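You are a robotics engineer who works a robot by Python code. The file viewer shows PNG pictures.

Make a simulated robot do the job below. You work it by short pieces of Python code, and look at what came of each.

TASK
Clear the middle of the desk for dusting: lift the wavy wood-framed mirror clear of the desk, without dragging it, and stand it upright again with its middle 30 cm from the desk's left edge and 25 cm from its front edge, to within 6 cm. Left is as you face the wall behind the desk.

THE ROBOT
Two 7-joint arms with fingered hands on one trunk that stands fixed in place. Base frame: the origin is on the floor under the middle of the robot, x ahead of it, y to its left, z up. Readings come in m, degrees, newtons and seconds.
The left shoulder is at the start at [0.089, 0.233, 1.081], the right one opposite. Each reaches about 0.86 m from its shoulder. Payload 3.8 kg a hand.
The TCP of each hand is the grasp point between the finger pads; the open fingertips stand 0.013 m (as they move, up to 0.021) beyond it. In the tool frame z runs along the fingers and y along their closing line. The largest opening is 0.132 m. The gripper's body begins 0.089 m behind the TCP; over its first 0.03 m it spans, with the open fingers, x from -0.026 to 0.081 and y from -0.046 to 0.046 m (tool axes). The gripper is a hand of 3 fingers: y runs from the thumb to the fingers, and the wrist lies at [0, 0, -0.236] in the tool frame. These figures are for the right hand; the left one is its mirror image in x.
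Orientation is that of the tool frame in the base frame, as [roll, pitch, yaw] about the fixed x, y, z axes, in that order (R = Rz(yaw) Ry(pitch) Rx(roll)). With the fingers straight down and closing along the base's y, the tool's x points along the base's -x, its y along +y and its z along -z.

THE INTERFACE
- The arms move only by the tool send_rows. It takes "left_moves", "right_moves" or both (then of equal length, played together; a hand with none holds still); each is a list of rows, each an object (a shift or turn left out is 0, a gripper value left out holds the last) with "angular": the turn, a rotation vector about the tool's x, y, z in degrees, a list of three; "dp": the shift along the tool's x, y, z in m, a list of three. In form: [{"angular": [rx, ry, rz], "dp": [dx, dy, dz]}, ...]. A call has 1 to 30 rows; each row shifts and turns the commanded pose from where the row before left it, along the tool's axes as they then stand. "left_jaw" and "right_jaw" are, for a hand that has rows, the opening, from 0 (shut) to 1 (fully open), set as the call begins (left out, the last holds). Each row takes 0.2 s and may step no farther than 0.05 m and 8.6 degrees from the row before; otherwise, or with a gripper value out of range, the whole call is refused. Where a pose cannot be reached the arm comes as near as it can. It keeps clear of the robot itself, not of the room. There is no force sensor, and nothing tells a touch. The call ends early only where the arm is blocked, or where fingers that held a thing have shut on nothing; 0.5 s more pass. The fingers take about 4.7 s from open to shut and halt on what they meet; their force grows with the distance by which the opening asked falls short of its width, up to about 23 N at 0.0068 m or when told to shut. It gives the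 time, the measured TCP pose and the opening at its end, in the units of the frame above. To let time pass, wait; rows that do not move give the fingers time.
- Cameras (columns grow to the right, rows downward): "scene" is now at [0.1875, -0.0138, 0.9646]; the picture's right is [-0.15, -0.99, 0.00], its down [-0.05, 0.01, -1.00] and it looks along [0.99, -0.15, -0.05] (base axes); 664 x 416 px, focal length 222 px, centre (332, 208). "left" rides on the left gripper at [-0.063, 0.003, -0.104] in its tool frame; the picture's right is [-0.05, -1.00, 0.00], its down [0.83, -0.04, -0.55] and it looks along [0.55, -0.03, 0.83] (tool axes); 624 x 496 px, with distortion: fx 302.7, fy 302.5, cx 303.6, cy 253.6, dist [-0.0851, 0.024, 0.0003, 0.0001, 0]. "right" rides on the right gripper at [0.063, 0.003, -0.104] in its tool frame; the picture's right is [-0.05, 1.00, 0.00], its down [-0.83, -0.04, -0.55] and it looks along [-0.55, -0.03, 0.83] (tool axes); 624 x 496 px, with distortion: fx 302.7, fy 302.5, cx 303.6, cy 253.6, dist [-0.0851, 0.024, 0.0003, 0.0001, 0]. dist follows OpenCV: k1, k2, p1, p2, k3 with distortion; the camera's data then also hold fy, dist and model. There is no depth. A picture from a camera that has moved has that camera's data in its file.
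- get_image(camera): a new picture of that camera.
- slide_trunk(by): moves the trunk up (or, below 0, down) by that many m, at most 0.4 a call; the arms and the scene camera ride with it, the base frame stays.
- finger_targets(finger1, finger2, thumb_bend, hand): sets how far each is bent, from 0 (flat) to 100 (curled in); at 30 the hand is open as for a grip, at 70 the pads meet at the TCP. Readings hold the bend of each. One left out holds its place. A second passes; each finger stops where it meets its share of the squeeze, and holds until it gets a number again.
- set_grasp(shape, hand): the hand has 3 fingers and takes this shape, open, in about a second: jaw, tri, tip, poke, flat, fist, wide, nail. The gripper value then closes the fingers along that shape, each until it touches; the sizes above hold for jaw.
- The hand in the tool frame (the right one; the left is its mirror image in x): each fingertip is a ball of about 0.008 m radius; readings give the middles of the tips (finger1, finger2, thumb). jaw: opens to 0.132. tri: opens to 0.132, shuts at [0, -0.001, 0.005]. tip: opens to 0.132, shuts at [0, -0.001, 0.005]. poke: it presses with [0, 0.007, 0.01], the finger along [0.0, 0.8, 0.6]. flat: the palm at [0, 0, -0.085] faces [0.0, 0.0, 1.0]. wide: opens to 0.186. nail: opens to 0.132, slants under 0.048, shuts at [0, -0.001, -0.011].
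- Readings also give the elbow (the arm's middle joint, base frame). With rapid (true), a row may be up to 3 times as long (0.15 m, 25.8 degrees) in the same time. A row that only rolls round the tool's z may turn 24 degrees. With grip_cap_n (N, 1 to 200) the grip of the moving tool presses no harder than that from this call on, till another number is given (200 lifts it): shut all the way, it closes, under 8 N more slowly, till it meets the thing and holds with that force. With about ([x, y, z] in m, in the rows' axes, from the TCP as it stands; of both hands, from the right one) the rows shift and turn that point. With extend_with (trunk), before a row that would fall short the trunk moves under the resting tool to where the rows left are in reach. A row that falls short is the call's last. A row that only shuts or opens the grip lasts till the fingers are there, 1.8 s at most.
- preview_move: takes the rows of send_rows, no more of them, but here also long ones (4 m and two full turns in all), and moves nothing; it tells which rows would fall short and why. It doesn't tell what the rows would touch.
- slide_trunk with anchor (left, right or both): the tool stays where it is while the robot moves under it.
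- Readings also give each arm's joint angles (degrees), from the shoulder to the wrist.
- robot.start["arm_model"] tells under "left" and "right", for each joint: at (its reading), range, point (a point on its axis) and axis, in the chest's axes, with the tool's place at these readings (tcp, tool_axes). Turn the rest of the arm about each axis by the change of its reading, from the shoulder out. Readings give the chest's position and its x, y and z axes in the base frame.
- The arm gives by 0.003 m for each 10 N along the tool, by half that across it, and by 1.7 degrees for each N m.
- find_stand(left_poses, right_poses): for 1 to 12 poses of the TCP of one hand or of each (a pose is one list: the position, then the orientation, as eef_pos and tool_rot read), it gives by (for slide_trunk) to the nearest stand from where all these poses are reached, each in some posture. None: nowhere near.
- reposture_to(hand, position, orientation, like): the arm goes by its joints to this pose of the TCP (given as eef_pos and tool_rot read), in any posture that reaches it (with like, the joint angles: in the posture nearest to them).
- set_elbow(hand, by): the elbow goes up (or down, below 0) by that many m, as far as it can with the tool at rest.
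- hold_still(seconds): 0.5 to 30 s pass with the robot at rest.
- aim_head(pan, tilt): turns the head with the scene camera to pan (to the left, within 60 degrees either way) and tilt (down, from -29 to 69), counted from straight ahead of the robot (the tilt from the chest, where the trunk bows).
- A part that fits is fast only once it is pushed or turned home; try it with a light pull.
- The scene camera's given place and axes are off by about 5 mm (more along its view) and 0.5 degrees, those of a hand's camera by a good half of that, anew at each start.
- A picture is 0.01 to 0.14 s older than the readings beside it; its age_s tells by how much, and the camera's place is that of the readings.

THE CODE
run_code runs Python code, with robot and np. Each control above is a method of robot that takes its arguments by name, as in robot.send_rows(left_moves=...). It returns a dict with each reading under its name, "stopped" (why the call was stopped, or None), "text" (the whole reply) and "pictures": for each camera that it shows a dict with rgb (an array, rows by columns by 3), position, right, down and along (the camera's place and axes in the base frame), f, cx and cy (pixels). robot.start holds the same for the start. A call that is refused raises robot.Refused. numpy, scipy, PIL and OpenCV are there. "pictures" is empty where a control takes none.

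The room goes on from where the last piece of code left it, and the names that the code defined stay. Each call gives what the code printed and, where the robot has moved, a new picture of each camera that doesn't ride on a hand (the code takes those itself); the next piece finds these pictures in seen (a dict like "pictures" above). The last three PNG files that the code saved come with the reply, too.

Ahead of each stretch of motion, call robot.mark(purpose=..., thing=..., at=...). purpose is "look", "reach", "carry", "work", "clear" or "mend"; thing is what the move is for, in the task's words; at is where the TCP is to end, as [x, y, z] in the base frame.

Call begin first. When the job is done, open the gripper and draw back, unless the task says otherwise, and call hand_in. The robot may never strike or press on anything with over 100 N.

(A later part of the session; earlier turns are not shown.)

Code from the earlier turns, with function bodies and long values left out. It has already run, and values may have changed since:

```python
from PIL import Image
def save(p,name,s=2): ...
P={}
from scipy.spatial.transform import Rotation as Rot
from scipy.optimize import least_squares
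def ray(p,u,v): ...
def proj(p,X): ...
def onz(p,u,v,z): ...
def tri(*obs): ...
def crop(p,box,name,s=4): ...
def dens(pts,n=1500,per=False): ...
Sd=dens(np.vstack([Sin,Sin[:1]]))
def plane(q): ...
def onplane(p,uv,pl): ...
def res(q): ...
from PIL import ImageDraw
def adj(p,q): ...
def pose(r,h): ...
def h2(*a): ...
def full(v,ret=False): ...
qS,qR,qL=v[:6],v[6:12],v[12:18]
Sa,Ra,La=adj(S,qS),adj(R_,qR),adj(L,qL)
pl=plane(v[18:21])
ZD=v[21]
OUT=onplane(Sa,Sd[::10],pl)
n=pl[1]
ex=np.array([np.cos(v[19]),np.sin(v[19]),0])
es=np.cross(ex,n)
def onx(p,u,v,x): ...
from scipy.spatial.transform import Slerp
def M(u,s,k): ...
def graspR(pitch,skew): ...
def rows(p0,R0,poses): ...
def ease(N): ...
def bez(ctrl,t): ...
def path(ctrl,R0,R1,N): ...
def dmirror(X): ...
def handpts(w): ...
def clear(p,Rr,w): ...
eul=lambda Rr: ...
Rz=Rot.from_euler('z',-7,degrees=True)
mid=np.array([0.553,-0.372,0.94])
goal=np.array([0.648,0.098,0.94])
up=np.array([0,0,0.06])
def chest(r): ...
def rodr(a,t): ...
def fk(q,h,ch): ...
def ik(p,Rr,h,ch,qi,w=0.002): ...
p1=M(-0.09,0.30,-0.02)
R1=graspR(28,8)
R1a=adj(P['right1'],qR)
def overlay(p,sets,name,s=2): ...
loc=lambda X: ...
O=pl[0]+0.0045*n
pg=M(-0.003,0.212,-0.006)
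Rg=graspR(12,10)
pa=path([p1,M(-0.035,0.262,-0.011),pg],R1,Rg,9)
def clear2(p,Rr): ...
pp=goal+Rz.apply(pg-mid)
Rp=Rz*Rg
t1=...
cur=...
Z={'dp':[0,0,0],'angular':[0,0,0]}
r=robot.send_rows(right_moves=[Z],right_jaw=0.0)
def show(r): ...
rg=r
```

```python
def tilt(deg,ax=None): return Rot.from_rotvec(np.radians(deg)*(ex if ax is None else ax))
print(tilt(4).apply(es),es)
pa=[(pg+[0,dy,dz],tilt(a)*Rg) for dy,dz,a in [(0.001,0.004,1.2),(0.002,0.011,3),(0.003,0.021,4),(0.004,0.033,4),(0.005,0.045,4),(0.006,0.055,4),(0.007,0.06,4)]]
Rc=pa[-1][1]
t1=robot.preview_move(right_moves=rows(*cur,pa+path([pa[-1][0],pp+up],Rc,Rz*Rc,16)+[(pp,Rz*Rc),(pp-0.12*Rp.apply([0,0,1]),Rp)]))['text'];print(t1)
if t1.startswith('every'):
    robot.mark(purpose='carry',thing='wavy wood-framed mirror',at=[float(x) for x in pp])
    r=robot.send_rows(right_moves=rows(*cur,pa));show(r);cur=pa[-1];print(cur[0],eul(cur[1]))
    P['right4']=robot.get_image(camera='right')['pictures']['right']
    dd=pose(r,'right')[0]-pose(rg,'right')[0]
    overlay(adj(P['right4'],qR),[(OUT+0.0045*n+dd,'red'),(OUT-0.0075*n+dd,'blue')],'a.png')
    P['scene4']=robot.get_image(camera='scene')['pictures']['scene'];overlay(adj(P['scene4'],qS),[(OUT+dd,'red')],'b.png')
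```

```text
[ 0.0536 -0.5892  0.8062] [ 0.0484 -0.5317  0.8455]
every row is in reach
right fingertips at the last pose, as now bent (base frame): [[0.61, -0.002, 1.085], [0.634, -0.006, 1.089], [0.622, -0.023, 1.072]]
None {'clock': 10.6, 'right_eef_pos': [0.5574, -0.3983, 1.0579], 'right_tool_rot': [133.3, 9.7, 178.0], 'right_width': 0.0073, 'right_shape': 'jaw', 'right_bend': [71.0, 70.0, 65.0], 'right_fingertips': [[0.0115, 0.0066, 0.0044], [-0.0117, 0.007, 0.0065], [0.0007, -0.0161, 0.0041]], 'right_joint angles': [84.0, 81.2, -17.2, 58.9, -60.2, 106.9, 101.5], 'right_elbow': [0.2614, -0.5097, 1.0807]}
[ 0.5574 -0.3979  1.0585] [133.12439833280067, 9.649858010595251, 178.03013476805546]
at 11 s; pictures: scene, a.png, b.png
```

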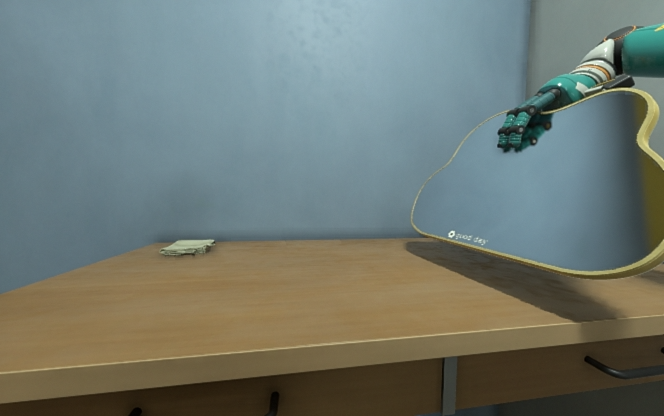

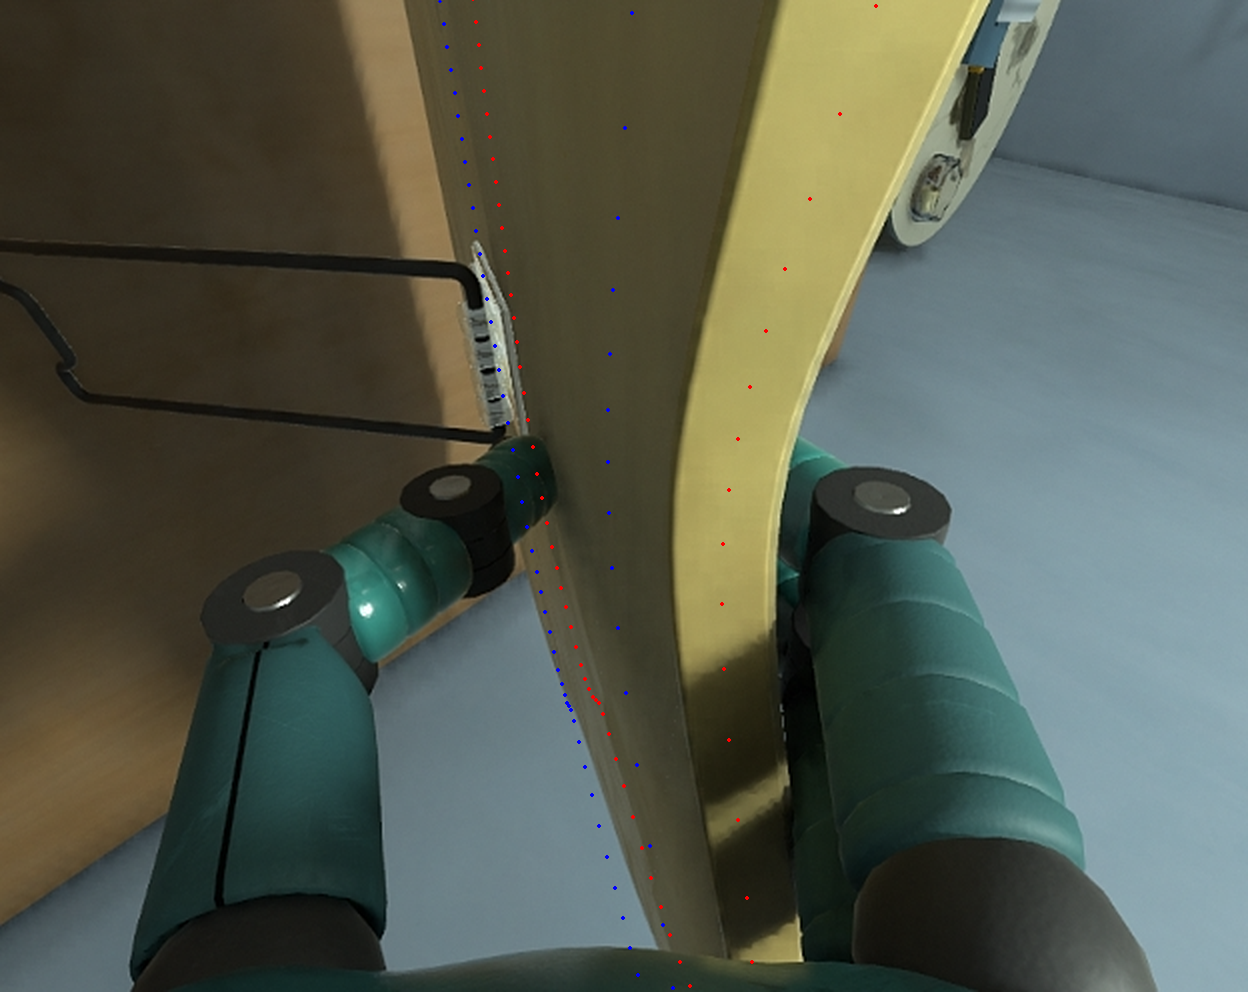

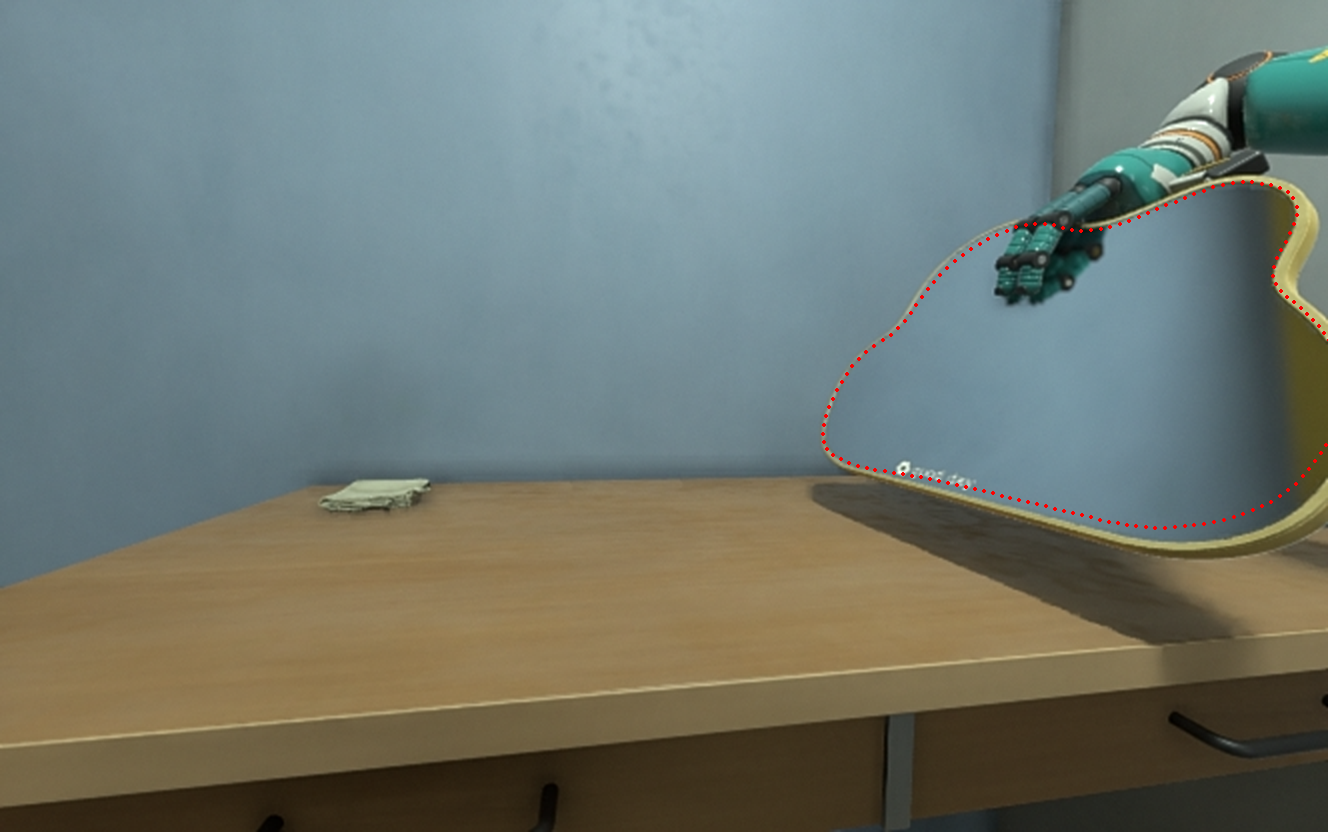

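```python
crop(P['scene4'],(400,75,664,295),'a.png',5)
```

```text
at 11 s; pictures: a.png
```

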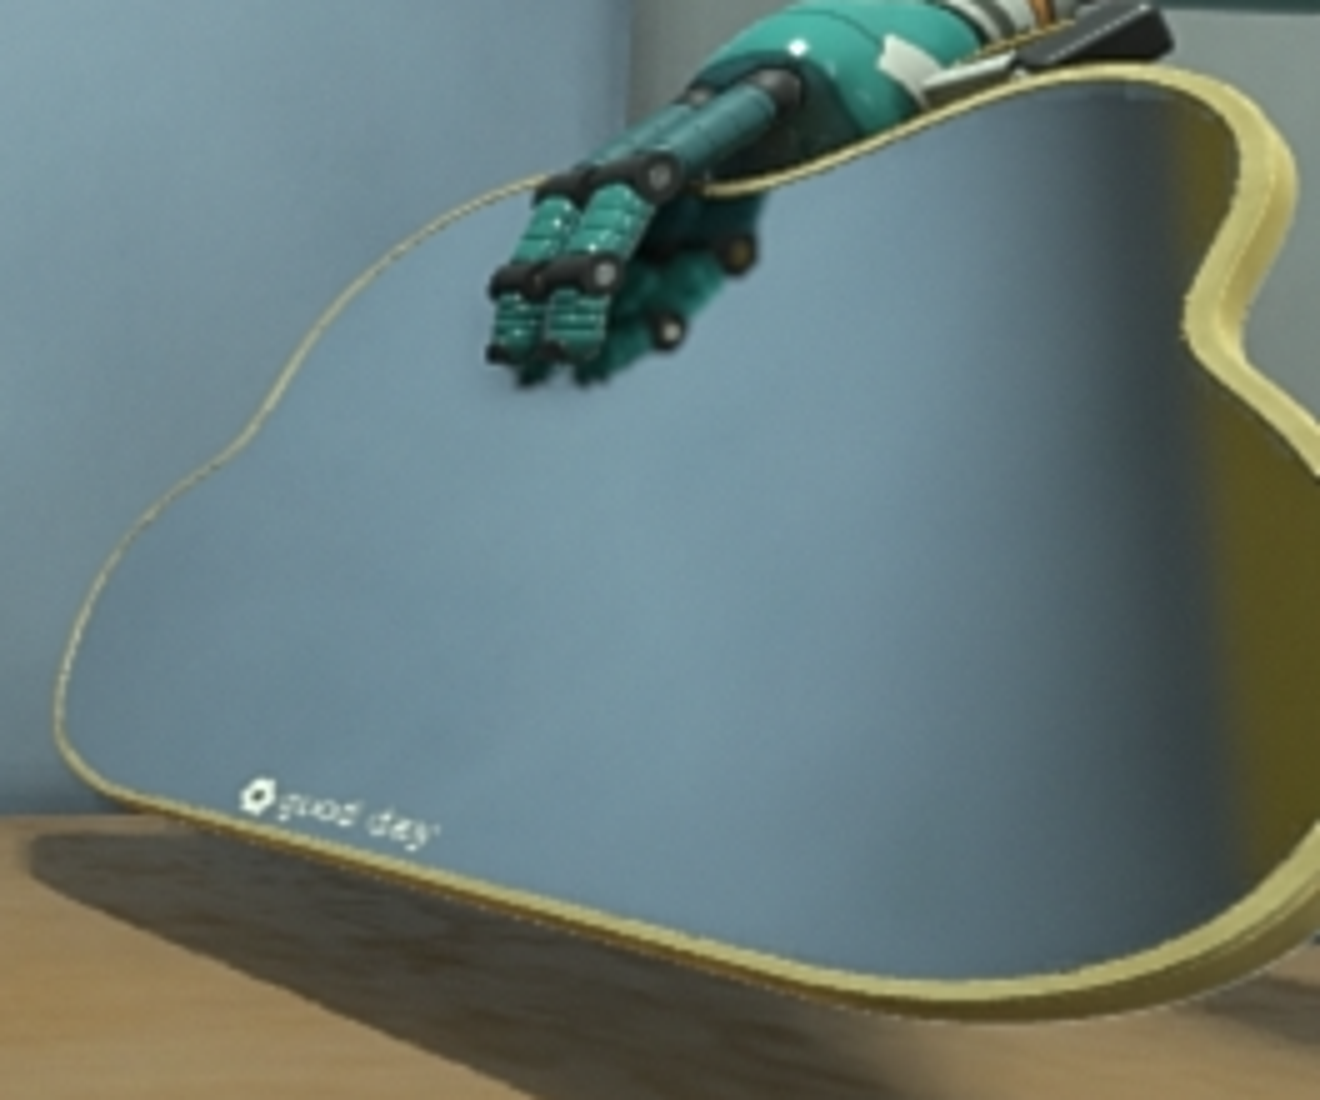

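```python
S4=adj(P['scene4'],qS);R4=adj(P['right4'],qR);R3=adj(P['right3'],qR)
S4in=np.array([(64,715),(80,635),(125,545),(180,492),(240,450),(280,390),(335,310),(400,252),(480,205),(740,196),(830,170),(930,130),(1030,92),(1110,80),(1190,95),(1235,150),(1225,220),(1195,280),(1184,325),(1200,365),(1260,415),(1310,468),(1310,830),(1250,895),(1160,950),(1060,976),(960,981),(860,972),(700,938),(500,886),(300,836),(120,790),(78,757)])/5+np.array([400,75])-0.4
footN=tri((R1a,*h2((263,200))[0]),(R3,*h2((52,212))[0]));footF=tri((R1a,*h2((305,283))[0]),(R3,*h2((143,358))[0]))
hinN=tri((R1a,*h2((569,242))[0]),(R3,*h2((514,238))[0]))
print(footN,footF,hinN,loc(hinN[0]))
footF=onz(R3,*h2((143,358))[0],ZD+0.003);footN=onz(R3,*h2((52,212))[0],ZD+0.003);print(footN,footF)
o,d=ray(R3,*h2((514,238))[0]);hin=o+d*((hinN[0]-o)@d)
flower=onplane(Sa,[(400+245/5-.4,120+704/5-.4)],pl)[0]
OUTd=onplane(Sa,Sd,pl);pg_m=pose(rg,'right')[0]
def T(x,X): return pg_m+x[:3]+Rot.from_rotvec(x[3:]).apply(X-pg_m)
def curveres(C,pts):
    i=np.clip(np.argmin(np.linalg.norm(pts[:,None]-C[None],axis=2),1),1,len(C)-2)
    t=C[i+1]-C[i-1];t/=np.linalg.norm(t,axis=1)[:,None];e=pts-C[i];return e[:,0]*t[:,1]-e[:,1]*t[:,0]
def rs(x):
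    return np.r_[curveres(proj(S4,T(x,OUTd)),S4in),(proj(S4,T(x,flower))-[400+258/5-.4,75+796/5-.4]).ravel()*2,(proj(R4,T(x,footF))-h2((86,398))).ravel()*0.7,(proj(R4,T(x,hin))-h2((477,242))).ravel()*0.7]
f=least_squares(rs,np.r_[dd,0,0,0]);x4=f.x;print(x4[:3],dd,np.degrees(x4[3:]),np.round(f.fun,1))
print('lowest',T(x4,OUTd)[:,2].min()-OUTd[:,2].min(),T(x4,footF)-footF)
```

```text
(array([ 0.5315, -0.4656,  0.8306]), [np.float64(0.0013470492314015881), np.float64(0.0013470492314015575)]) (array([ 0.5819, -0.4606,  0.8257]), [np.float64(0.0008730665620706209), np.float64(0.0008730665620705376)]) (array([ 0.5291, -0.3784,  0.9374]), [np.float64(0.0006263311002957424), np.float64(0.0006263311002956663)]) [-0.0288  0.1449 -0.0141]
[ 0.5323 -0.4643  0.824 ] [ 0.5821 -0.4598  0.824 ]
[-0.0006  0.0071  0.0572] [-0.0005  0.0045  0.0587] [-3.6667 -0.8503  1.0626] [ 0.  -0.2  0.  -0.2 -0.7 -0.4 -0.2 -0.5 -0.5  0.1 -0.1 -0.5 -0.2  0.3
  0.6 -0.3  0.2 -0.3 -0.2 -0.3  0.1  0.1  0.2  0.   0.8  0.6 -0.4 -0.7
  0.2  0.5  0.1  0.  -0.7 -0.4  0.3 -0.5 -0.3 -1.  -0.4]
lowest 0.051119921746671126 [ 0.0031 -0.0035  0.0616]
at 11 s; pictures: none, as the robot has not moved
```

```python
Rz=Rot.from_euler('z',-8,degrees=True);goal=np.array([0.648,0.096,0.94])
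G=lambda X:goal+Rz.apply(X-mid)
dR=Rz*Rot.from_rotvec(x4[3:]).inv()
pp=goal+dR.apply(cur[0]-T(x4,mid));Rp=dR*cur[1];print(pp,eul(Rp))
GO=G(OUTd+0.005*n);print(GO.min(0),GO.max(0),GO[GO[:,0]>0.73][:,1].max())
pov=pp+[0,0,0.02]
pa=path([cur[0],cur[0]+[0.02,0.17,0.012],pp+[0,0,0.085],pov],cur[1],Rp,24)
rr=rows(*cur,pa);print([round(float(np.linalg.norm(a['dp'])),3) for a in rr],[round(float(a[0][2]-pp[2]),3) for a in pa])
t1=robot.preview_move(right_moves=rows(*cur,pa+[(pp,Rp),(pp-0.12*Rp.apply([0,0,1]),Rp)]))['text'];print(t1)
if t1.startswith('every'):
    robot.mark(purpose='carry',thing='wavy wood-framed mirror',at=[float(x) for x in pp])
    r=robot.send_rows(right_moves=rr);show(r);cur=pa[-1];print(cur[0],eul(cur[1]))
    P['right5']=robot.get_image(camera='right')['pictures']['right']
    u2=np.array([0,0,0.02])
    overlay(adj(P['right5'],qR),[(G(OUT+0.0045*n)+u2,'red'),(G(OUT-0.0075*n)+u2,'blue'),(G(np.array([footF,footN,hin]))+u2,'lime')],'a.png')
    P['scene5']=robot.get_image(camera='scene')['pictures']['scene'];overlay(adj(P['scene5'],qS),[(G(OUT)+u2,'red'),(G(np.array([footF,footN,hin]))+u2,'lime')],'b.png',5)
    Image.open('b.png').crop((500,500,1900,1600)).save('b.png')
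```

```text
[0.6483 0.0624 1.0011] [129.45699658934066, 8.621544826977305, 168.3846227408955]
[0.4542 0.0156 0.8293] [0.8468 0.1821 1.0807] 0.17334742685438964
[0.007, 0.011, 0.015, 0.019, 0.023, 0.026, 0.029, 0.032, 0.033, 0.034, 0.034, 0.034, 0.032, 0.03, 0.027, 0.023, 0.019, 0.016, 0.012, 0.009, 0.007, 0.005, 0.004, 0.003] [0.058, 0.059, 0.06, 0.061, 0.062, 0.064, 0.065, 0.066, 0.067, 0.068, 0.068, 0.068, 0.066, 0.064, 0.061, 0.057, 0.053, 0.048, 0.042, 0.037, 0.031, 0.027, 0.023, 0.02]
every row is in reach
right fingertips at the last pose, as now bent (base frame): [[0.608, -0.015, 1.077], [0.632, -0.019, 1.08], [0.619, -0.033, 1.061]]
None {'clock': 16.4, 'right_eef_pos': [0.6477, 0.0629, 1.0218], 'right_tool_rot': [129.5, 8.3, 168.6], 'right_width': 0.0078, 'right_shape': 'jaw', 'right_bend': [71.0, 70.0, 65.0], 'right_fingertips': [[0.0118, 0.0053, 0.0049], [-0.0116, 0.0066, 0.0052], [0.0007, -0.0161, 0.0041]], 'right_joint angles': [104.3, 40.5, -41.9, 76.0, -88.5, 66.9, 150.7], 'right_elbow': [0.4024, -0.311, 1.0476]}
[0.6483 0.0624 1.0211] [129.45699658934066, 8.621544826977305, 168.3846227408955]
at 16 s; pictures: scene, a.png, b.png
```

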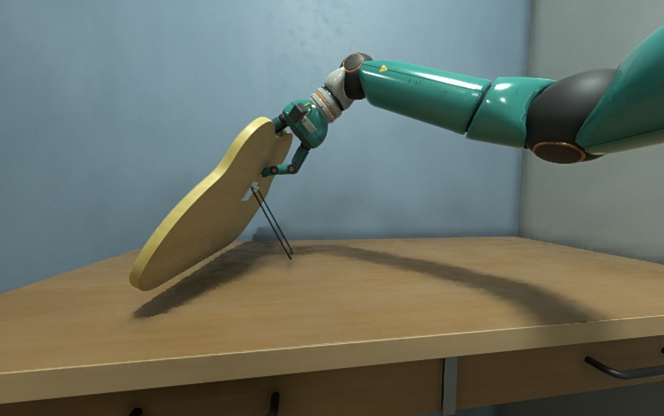

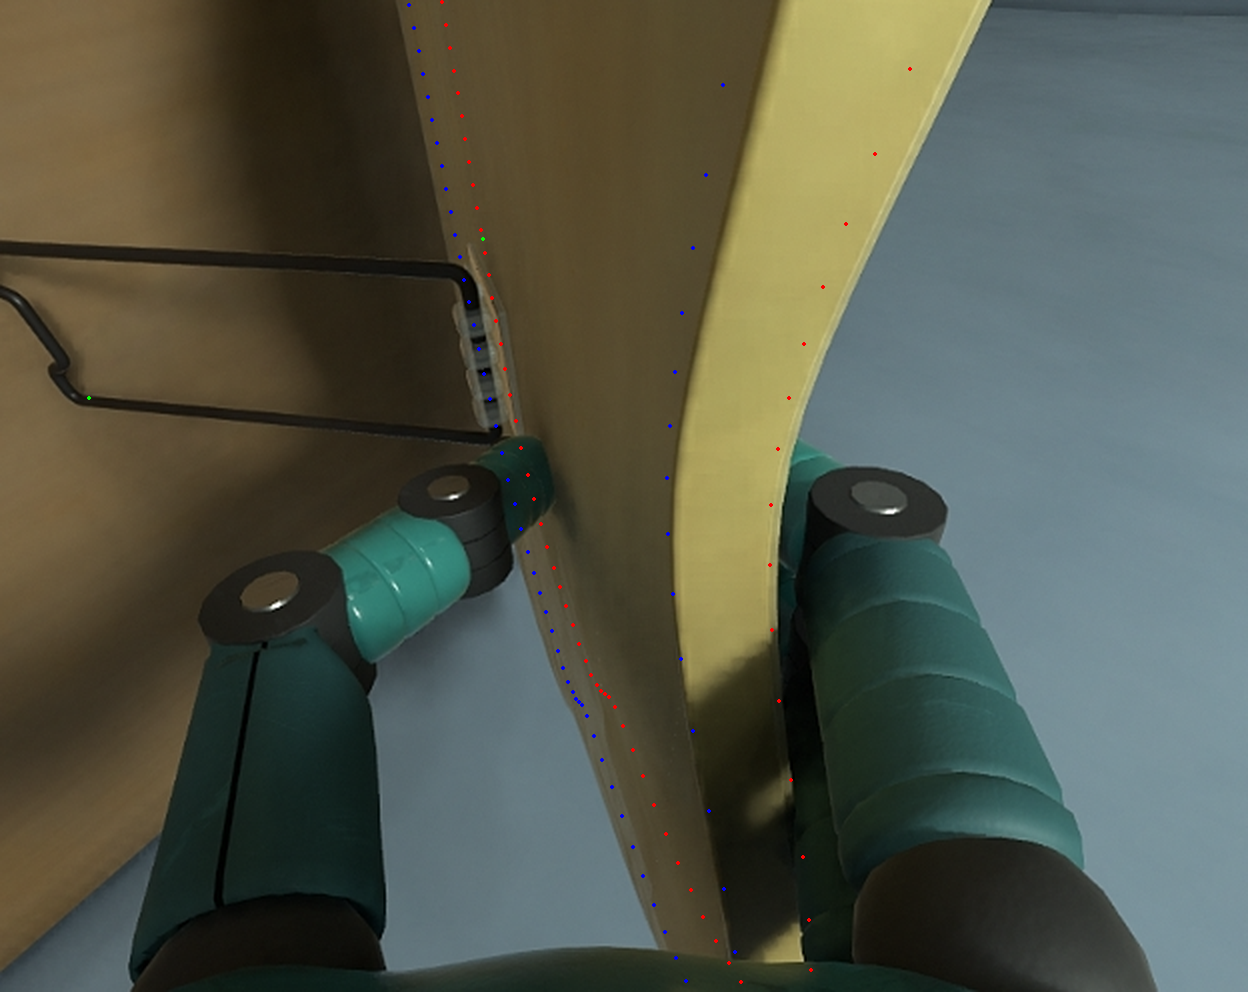

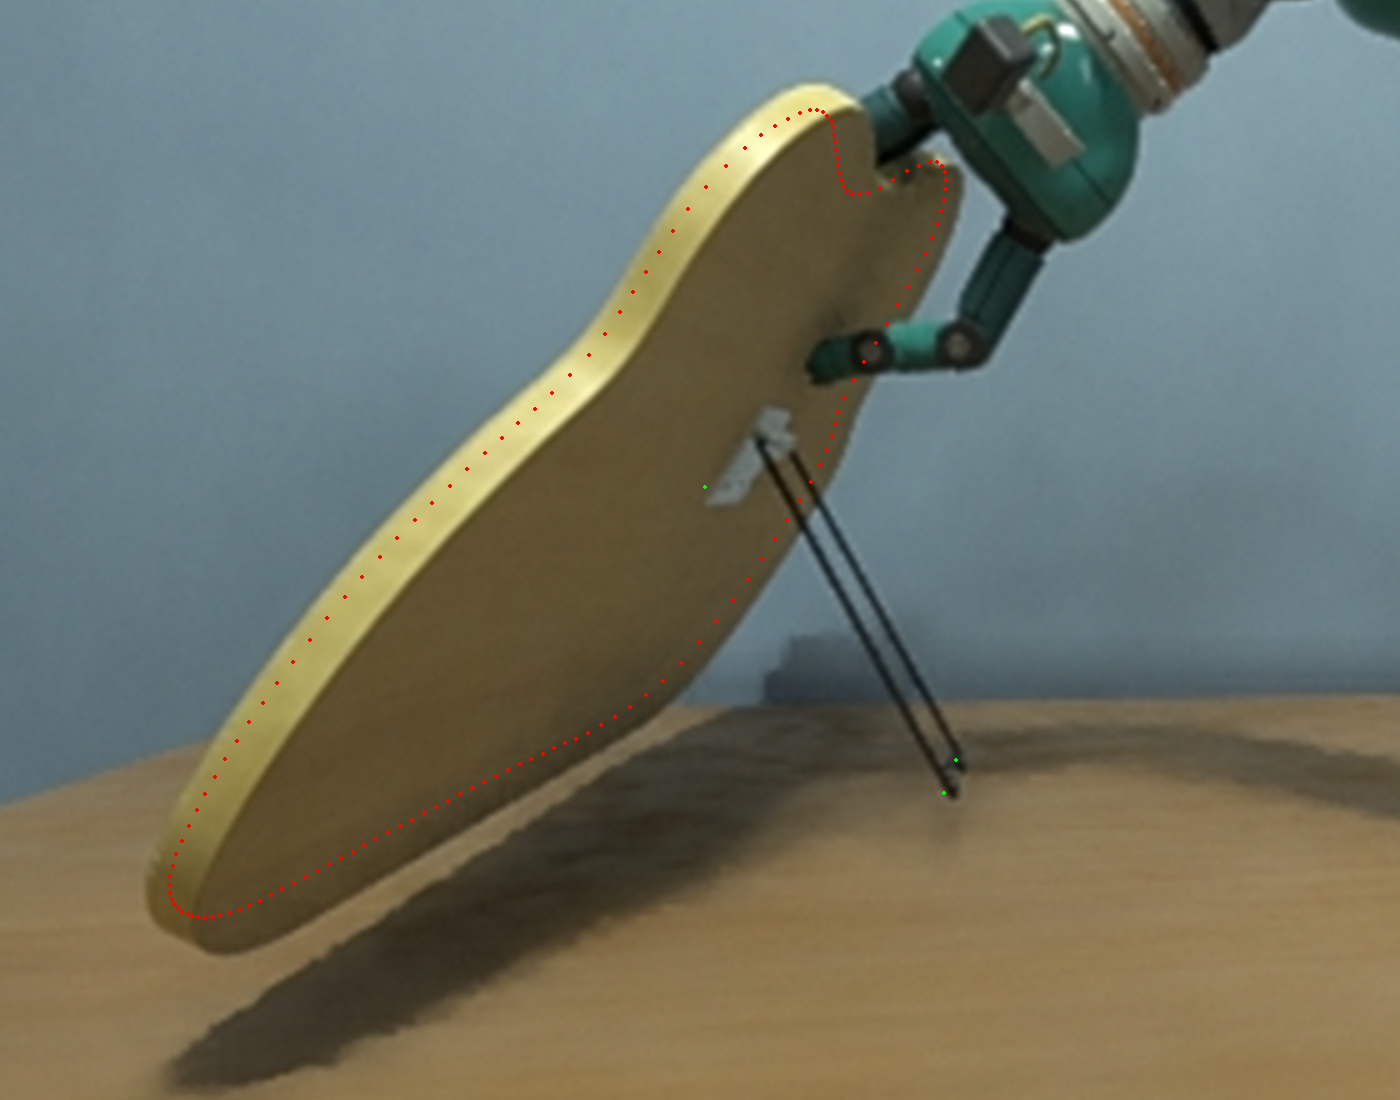

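```python
pa=[(pp+[0,0,dz],Rp) for dz in (0.016,0.010,0.005,0.002,0.0,-0.0015)]
robot.mark(purpose='carry',thing='wavy wood-framed mirror',at=[float(x) for x in pa[-1][0]])
r=robot.send_rows(right_moves=rows(*cur,pa));show(r);cur=pa[-1];print(cur[0],eul(cur[1]))
def look(k):
    P['right%d'%k]=robot.get_image(camera='right')['pictures']['right']
    overlay(adj(P['right%d'%k],qR),[(G(OUT+0.0045*n),'red'),(G(OUT-0.0075*n),'blue'),(G(np.array([footF,footN,hin])),'lime')],'a.png')
    P['scene%d'%k]=robot.get_image(camera='scene')['pictures']['scene'];overlay(adj(P['scene%d'%k],qS),[(G(OUT),'red'),(G(np.array([footF,footN,hin])),'lime')],'b.png',5)
    Image.open('b.png').crop((500,500,1900,1600)).save('b.png')
look(6)
```

```text
None {'clock': 17.8, 'right_eef_pos': [0.6482, 0.0623, 1.0021], 'right_tool_rot': [129.3, 8.5, 168.5], 'right_width': 0.007, 'right_shape': 'jaw', 'right_bend': [71.0, 70.0, 65.0], 'right_fingertips': [[0.0118, 0.0053, 0.0049], [-0.0116, 0.0066, 0.0052], [0.0007, -0.0161, 0.0041]], 'right_joint angles': [102.0, 40.4, -42.4, 77.2, -89.5, 65.0, 150.3], 'right_elbow': [0.3999, -0.3134, 1.0359]}
[0.6483 0.0624 0.9996] [129.45699658934066, 8.621544826977305, 168.3846227408955]
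at 18 s; pictures: scene, a.png, b.png
```

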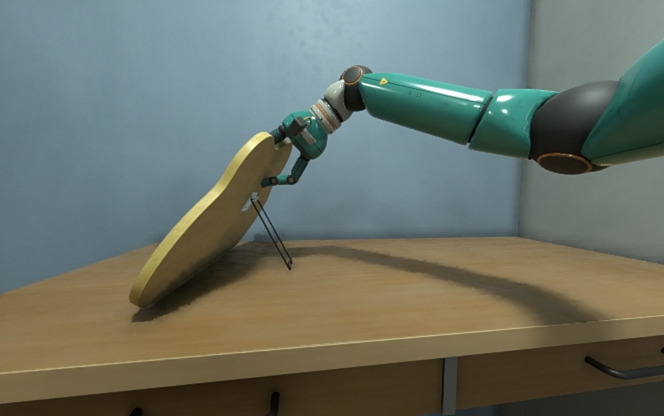

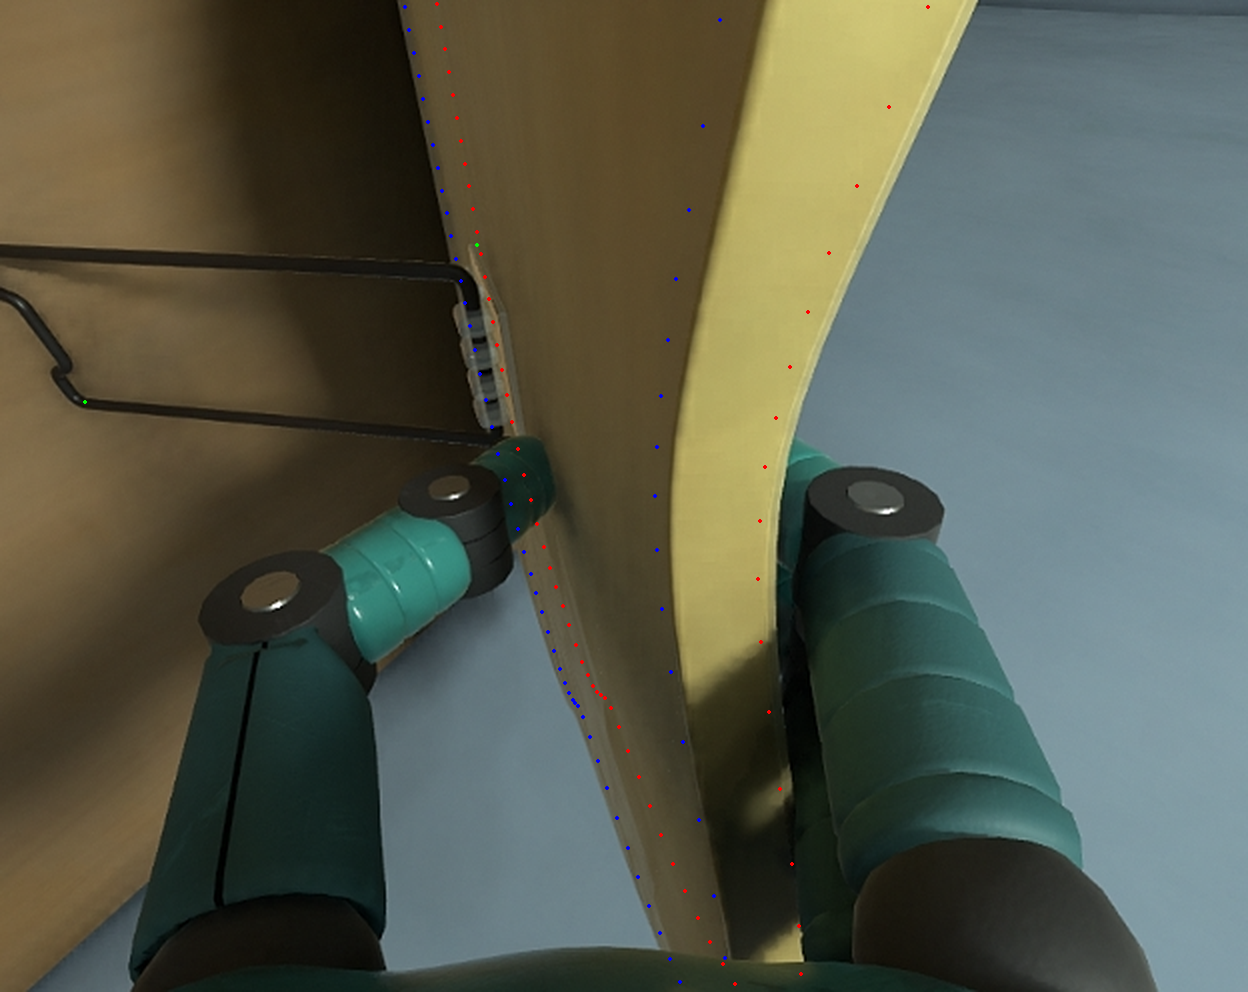

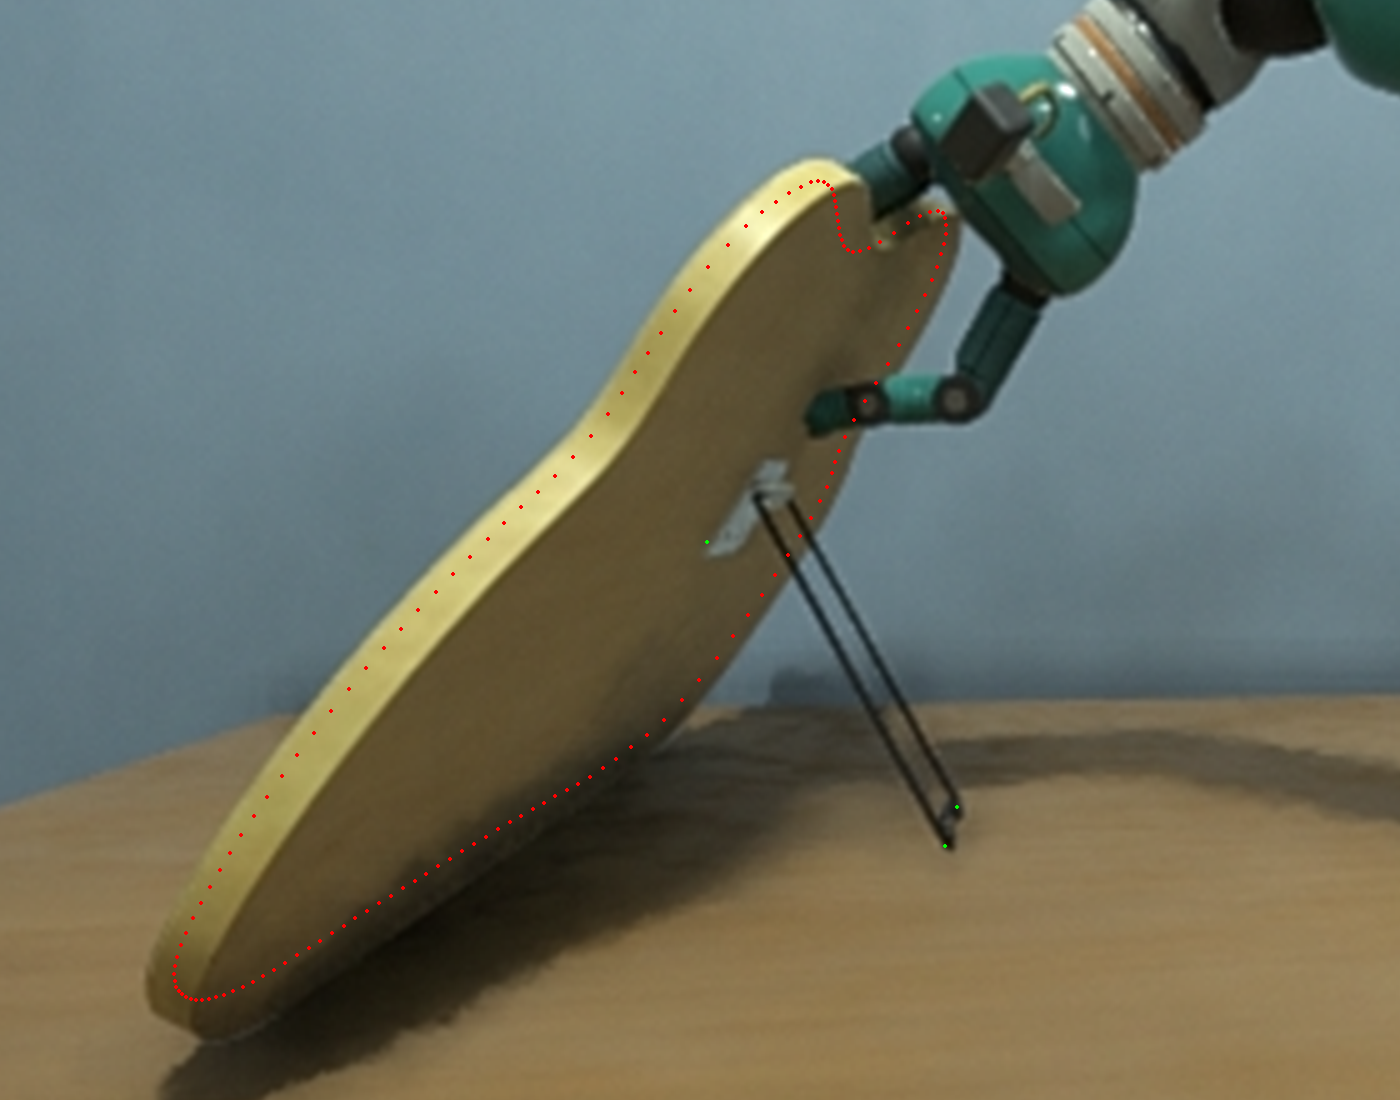

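```python
es2,ex2,n2=Rz.apply(es),Rz.apply(ex),Rz.apply(n)
pend=np.array([0.54,-0.13,1.15])
robot.mark(purpose='clear',thing='wavy wood-framed mirror',at=[float(x) for x in pend])
r=robot.send_rows(right_moves=[Z],right_jaw=0.45);show(r)
look(7)
Rend=Rot.from_euler('xyz',[145,18,172],degrees=True)
ts=ease(15);sl=Slerp([0,1],Rot.concatenate([Rp,Rend]))
pa=[(bez([cur[0],cur[0]+0.11*es2+0.004*n2-0.01*ex2,cur[0]+0.19*es2+0.03*n2-0.04*ex2,pend],t),sl(min(1,t)**2)) for t in ts]
Gi=lambda p,Rr:(mid+Rz.inv().apply(p-goal),Rz.inv()*Rr)
for w in (0.06,0.09,0.132):print([float(round(clear(*Gi(*a),w),3)) for a in [cur]+pa])
print([round(float(np.linalg.norm(a['dp'])),3) for a in rows(*cur,pa)])
print(robot.preview_move(right_moves=rows(*cur,pa))['text'])
```

```text
None {'clock': 20.0, 'right_eef_pos': [0.6473, 0.0635, 1.0006], 'right_tool_rot': [129.3, 8.5, 168.5], 'right_width': 0.0591, 'right_shape': 'jaw', 'right_bend': [52.0, 52.0, 52.0], 'right_fingertips': [[0.0119, 0.0378, 0.0047], [-0.012, 0.0382, 0.0053], [0.0001, -0.0384, 0.0038]], 'right_joint angles': [101.9, 40.4, -42.5, 77.2, -89.5, 64.9, 150.2], 'right_elbow': [0.4001, -0.3154, 1.0356]}
[-0.0, 0.005, 0.014, 0.016, 0.015, 0.014, 0.024, 0.044, 0.067, 0.091, 0.114, 0.127, 0.136, 0.145, 0.152, 0.157]
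[0.002, 0.007, 0.017, 0.029, 0.029, 0.028, 0.033, 0.049, 0.071, 0.095, 0.119, 0.13, 0.138, 0.144, 0.15, 0.155]
[0.005, 0.01, 0.02, 0.034, 0.049, 0.048, 0.051, 0.062, 0.081, 0.103, 0.127, 0.136, 0.141, 0.146, 0.15, 0.153]
[0.009, 0.014, 0.018, 0.021, 0.023, 0.024, 0.024, 0.024, 0.023, 0.023, 0.023, 0.022, 0.02, 0.017, 0.011]
every row is in reach
right fingertips at the last pose, as now bent (base frame): [[0.528, -0.093, 1.163], [0.551, -0.097, 1.17], [0.544, -0.16, 1.126]]
at 20 s; pictures: scene, a.png, b.png
```

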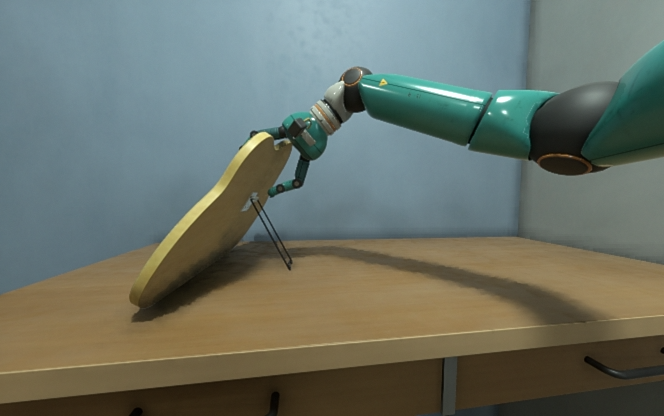

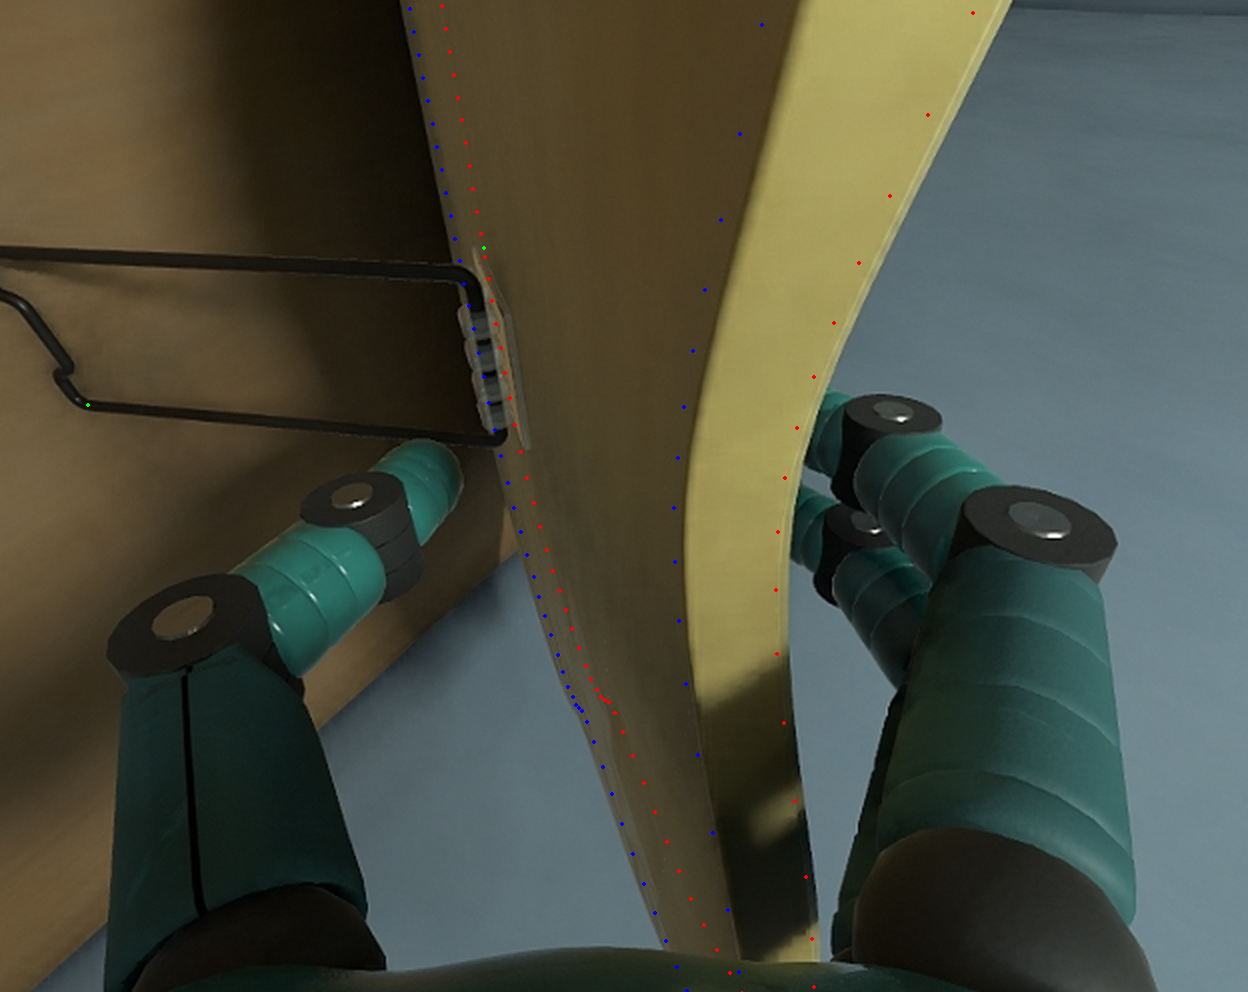

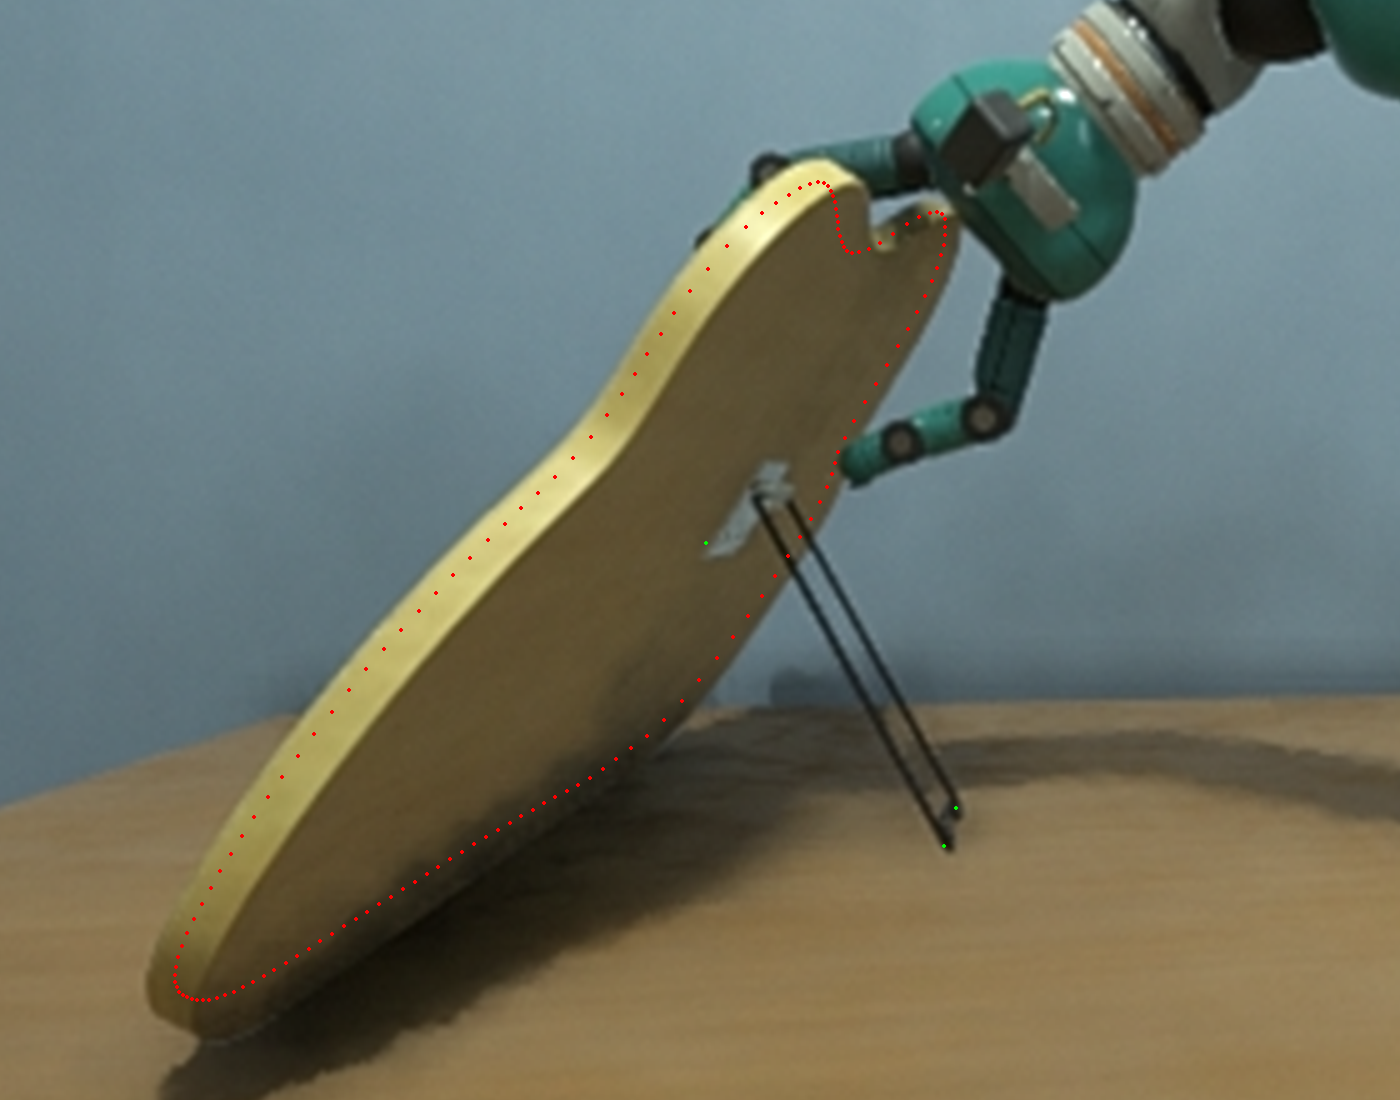

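```python
robot.mark(purpose='clear',thing='wavy wood-framed mirror',at=[float(x) for x in pend])
r=robot.send_rows(right_moves=rows(*cur,pa),right_jaw=1.0);show(r);cur=pa[-1]
look(8)
R8=adj(P['right8'],qR)
edges=np.array([[0.398,y,ZD] for y in np.arange(-0.8,0.401,0.02)]+[[x,0.4,ZD] for x in np.arange(0.4,0.901,0.02)]+[[0.902,y,ZD] for y in np.arange(-0.8,0.401,0.02)])
overlay(adj(P['scene8'],qS),[(G(OUT),'red'),(edges,'cyan'),(G(np.array([footF,footN])),'lime')],'b.png')
c=G(mid);print('middle',c,'from left',0.400-c[1],'from front',c[0]-0.398)
save(robot.get_image(camera='left')['pictures']['left'],'c.png',1)
```

```text
None {'clock': 23.4, 'right_eef_pos': [0.5407, -0.1296, 1.1491], 'right_tool_rot': [144.8, 17.8, 171.8], 'right_width': 0.1314, 'right_shape': 'jaw', 'right_bend': [30.0, 30.0, 30.0], 'right_fingertips': [[0.013, 0.0746, 0.0053], [-0.0122, 0.074, 0.0063], [0.0003, -0.0751, 0.0039]], 'right_joint angles': [111.3, 68.9, -32.1, 97.0, -76.4, 91.9, 153.8], 'right_elbow': [0.3358, -0.4392, 1.1305]}
middle [0.648 0.096 0.94 ] from left 0.30400000000000005 from front 0.25
at 23 s; pictures: scene, a.png, b.png, c.png
```

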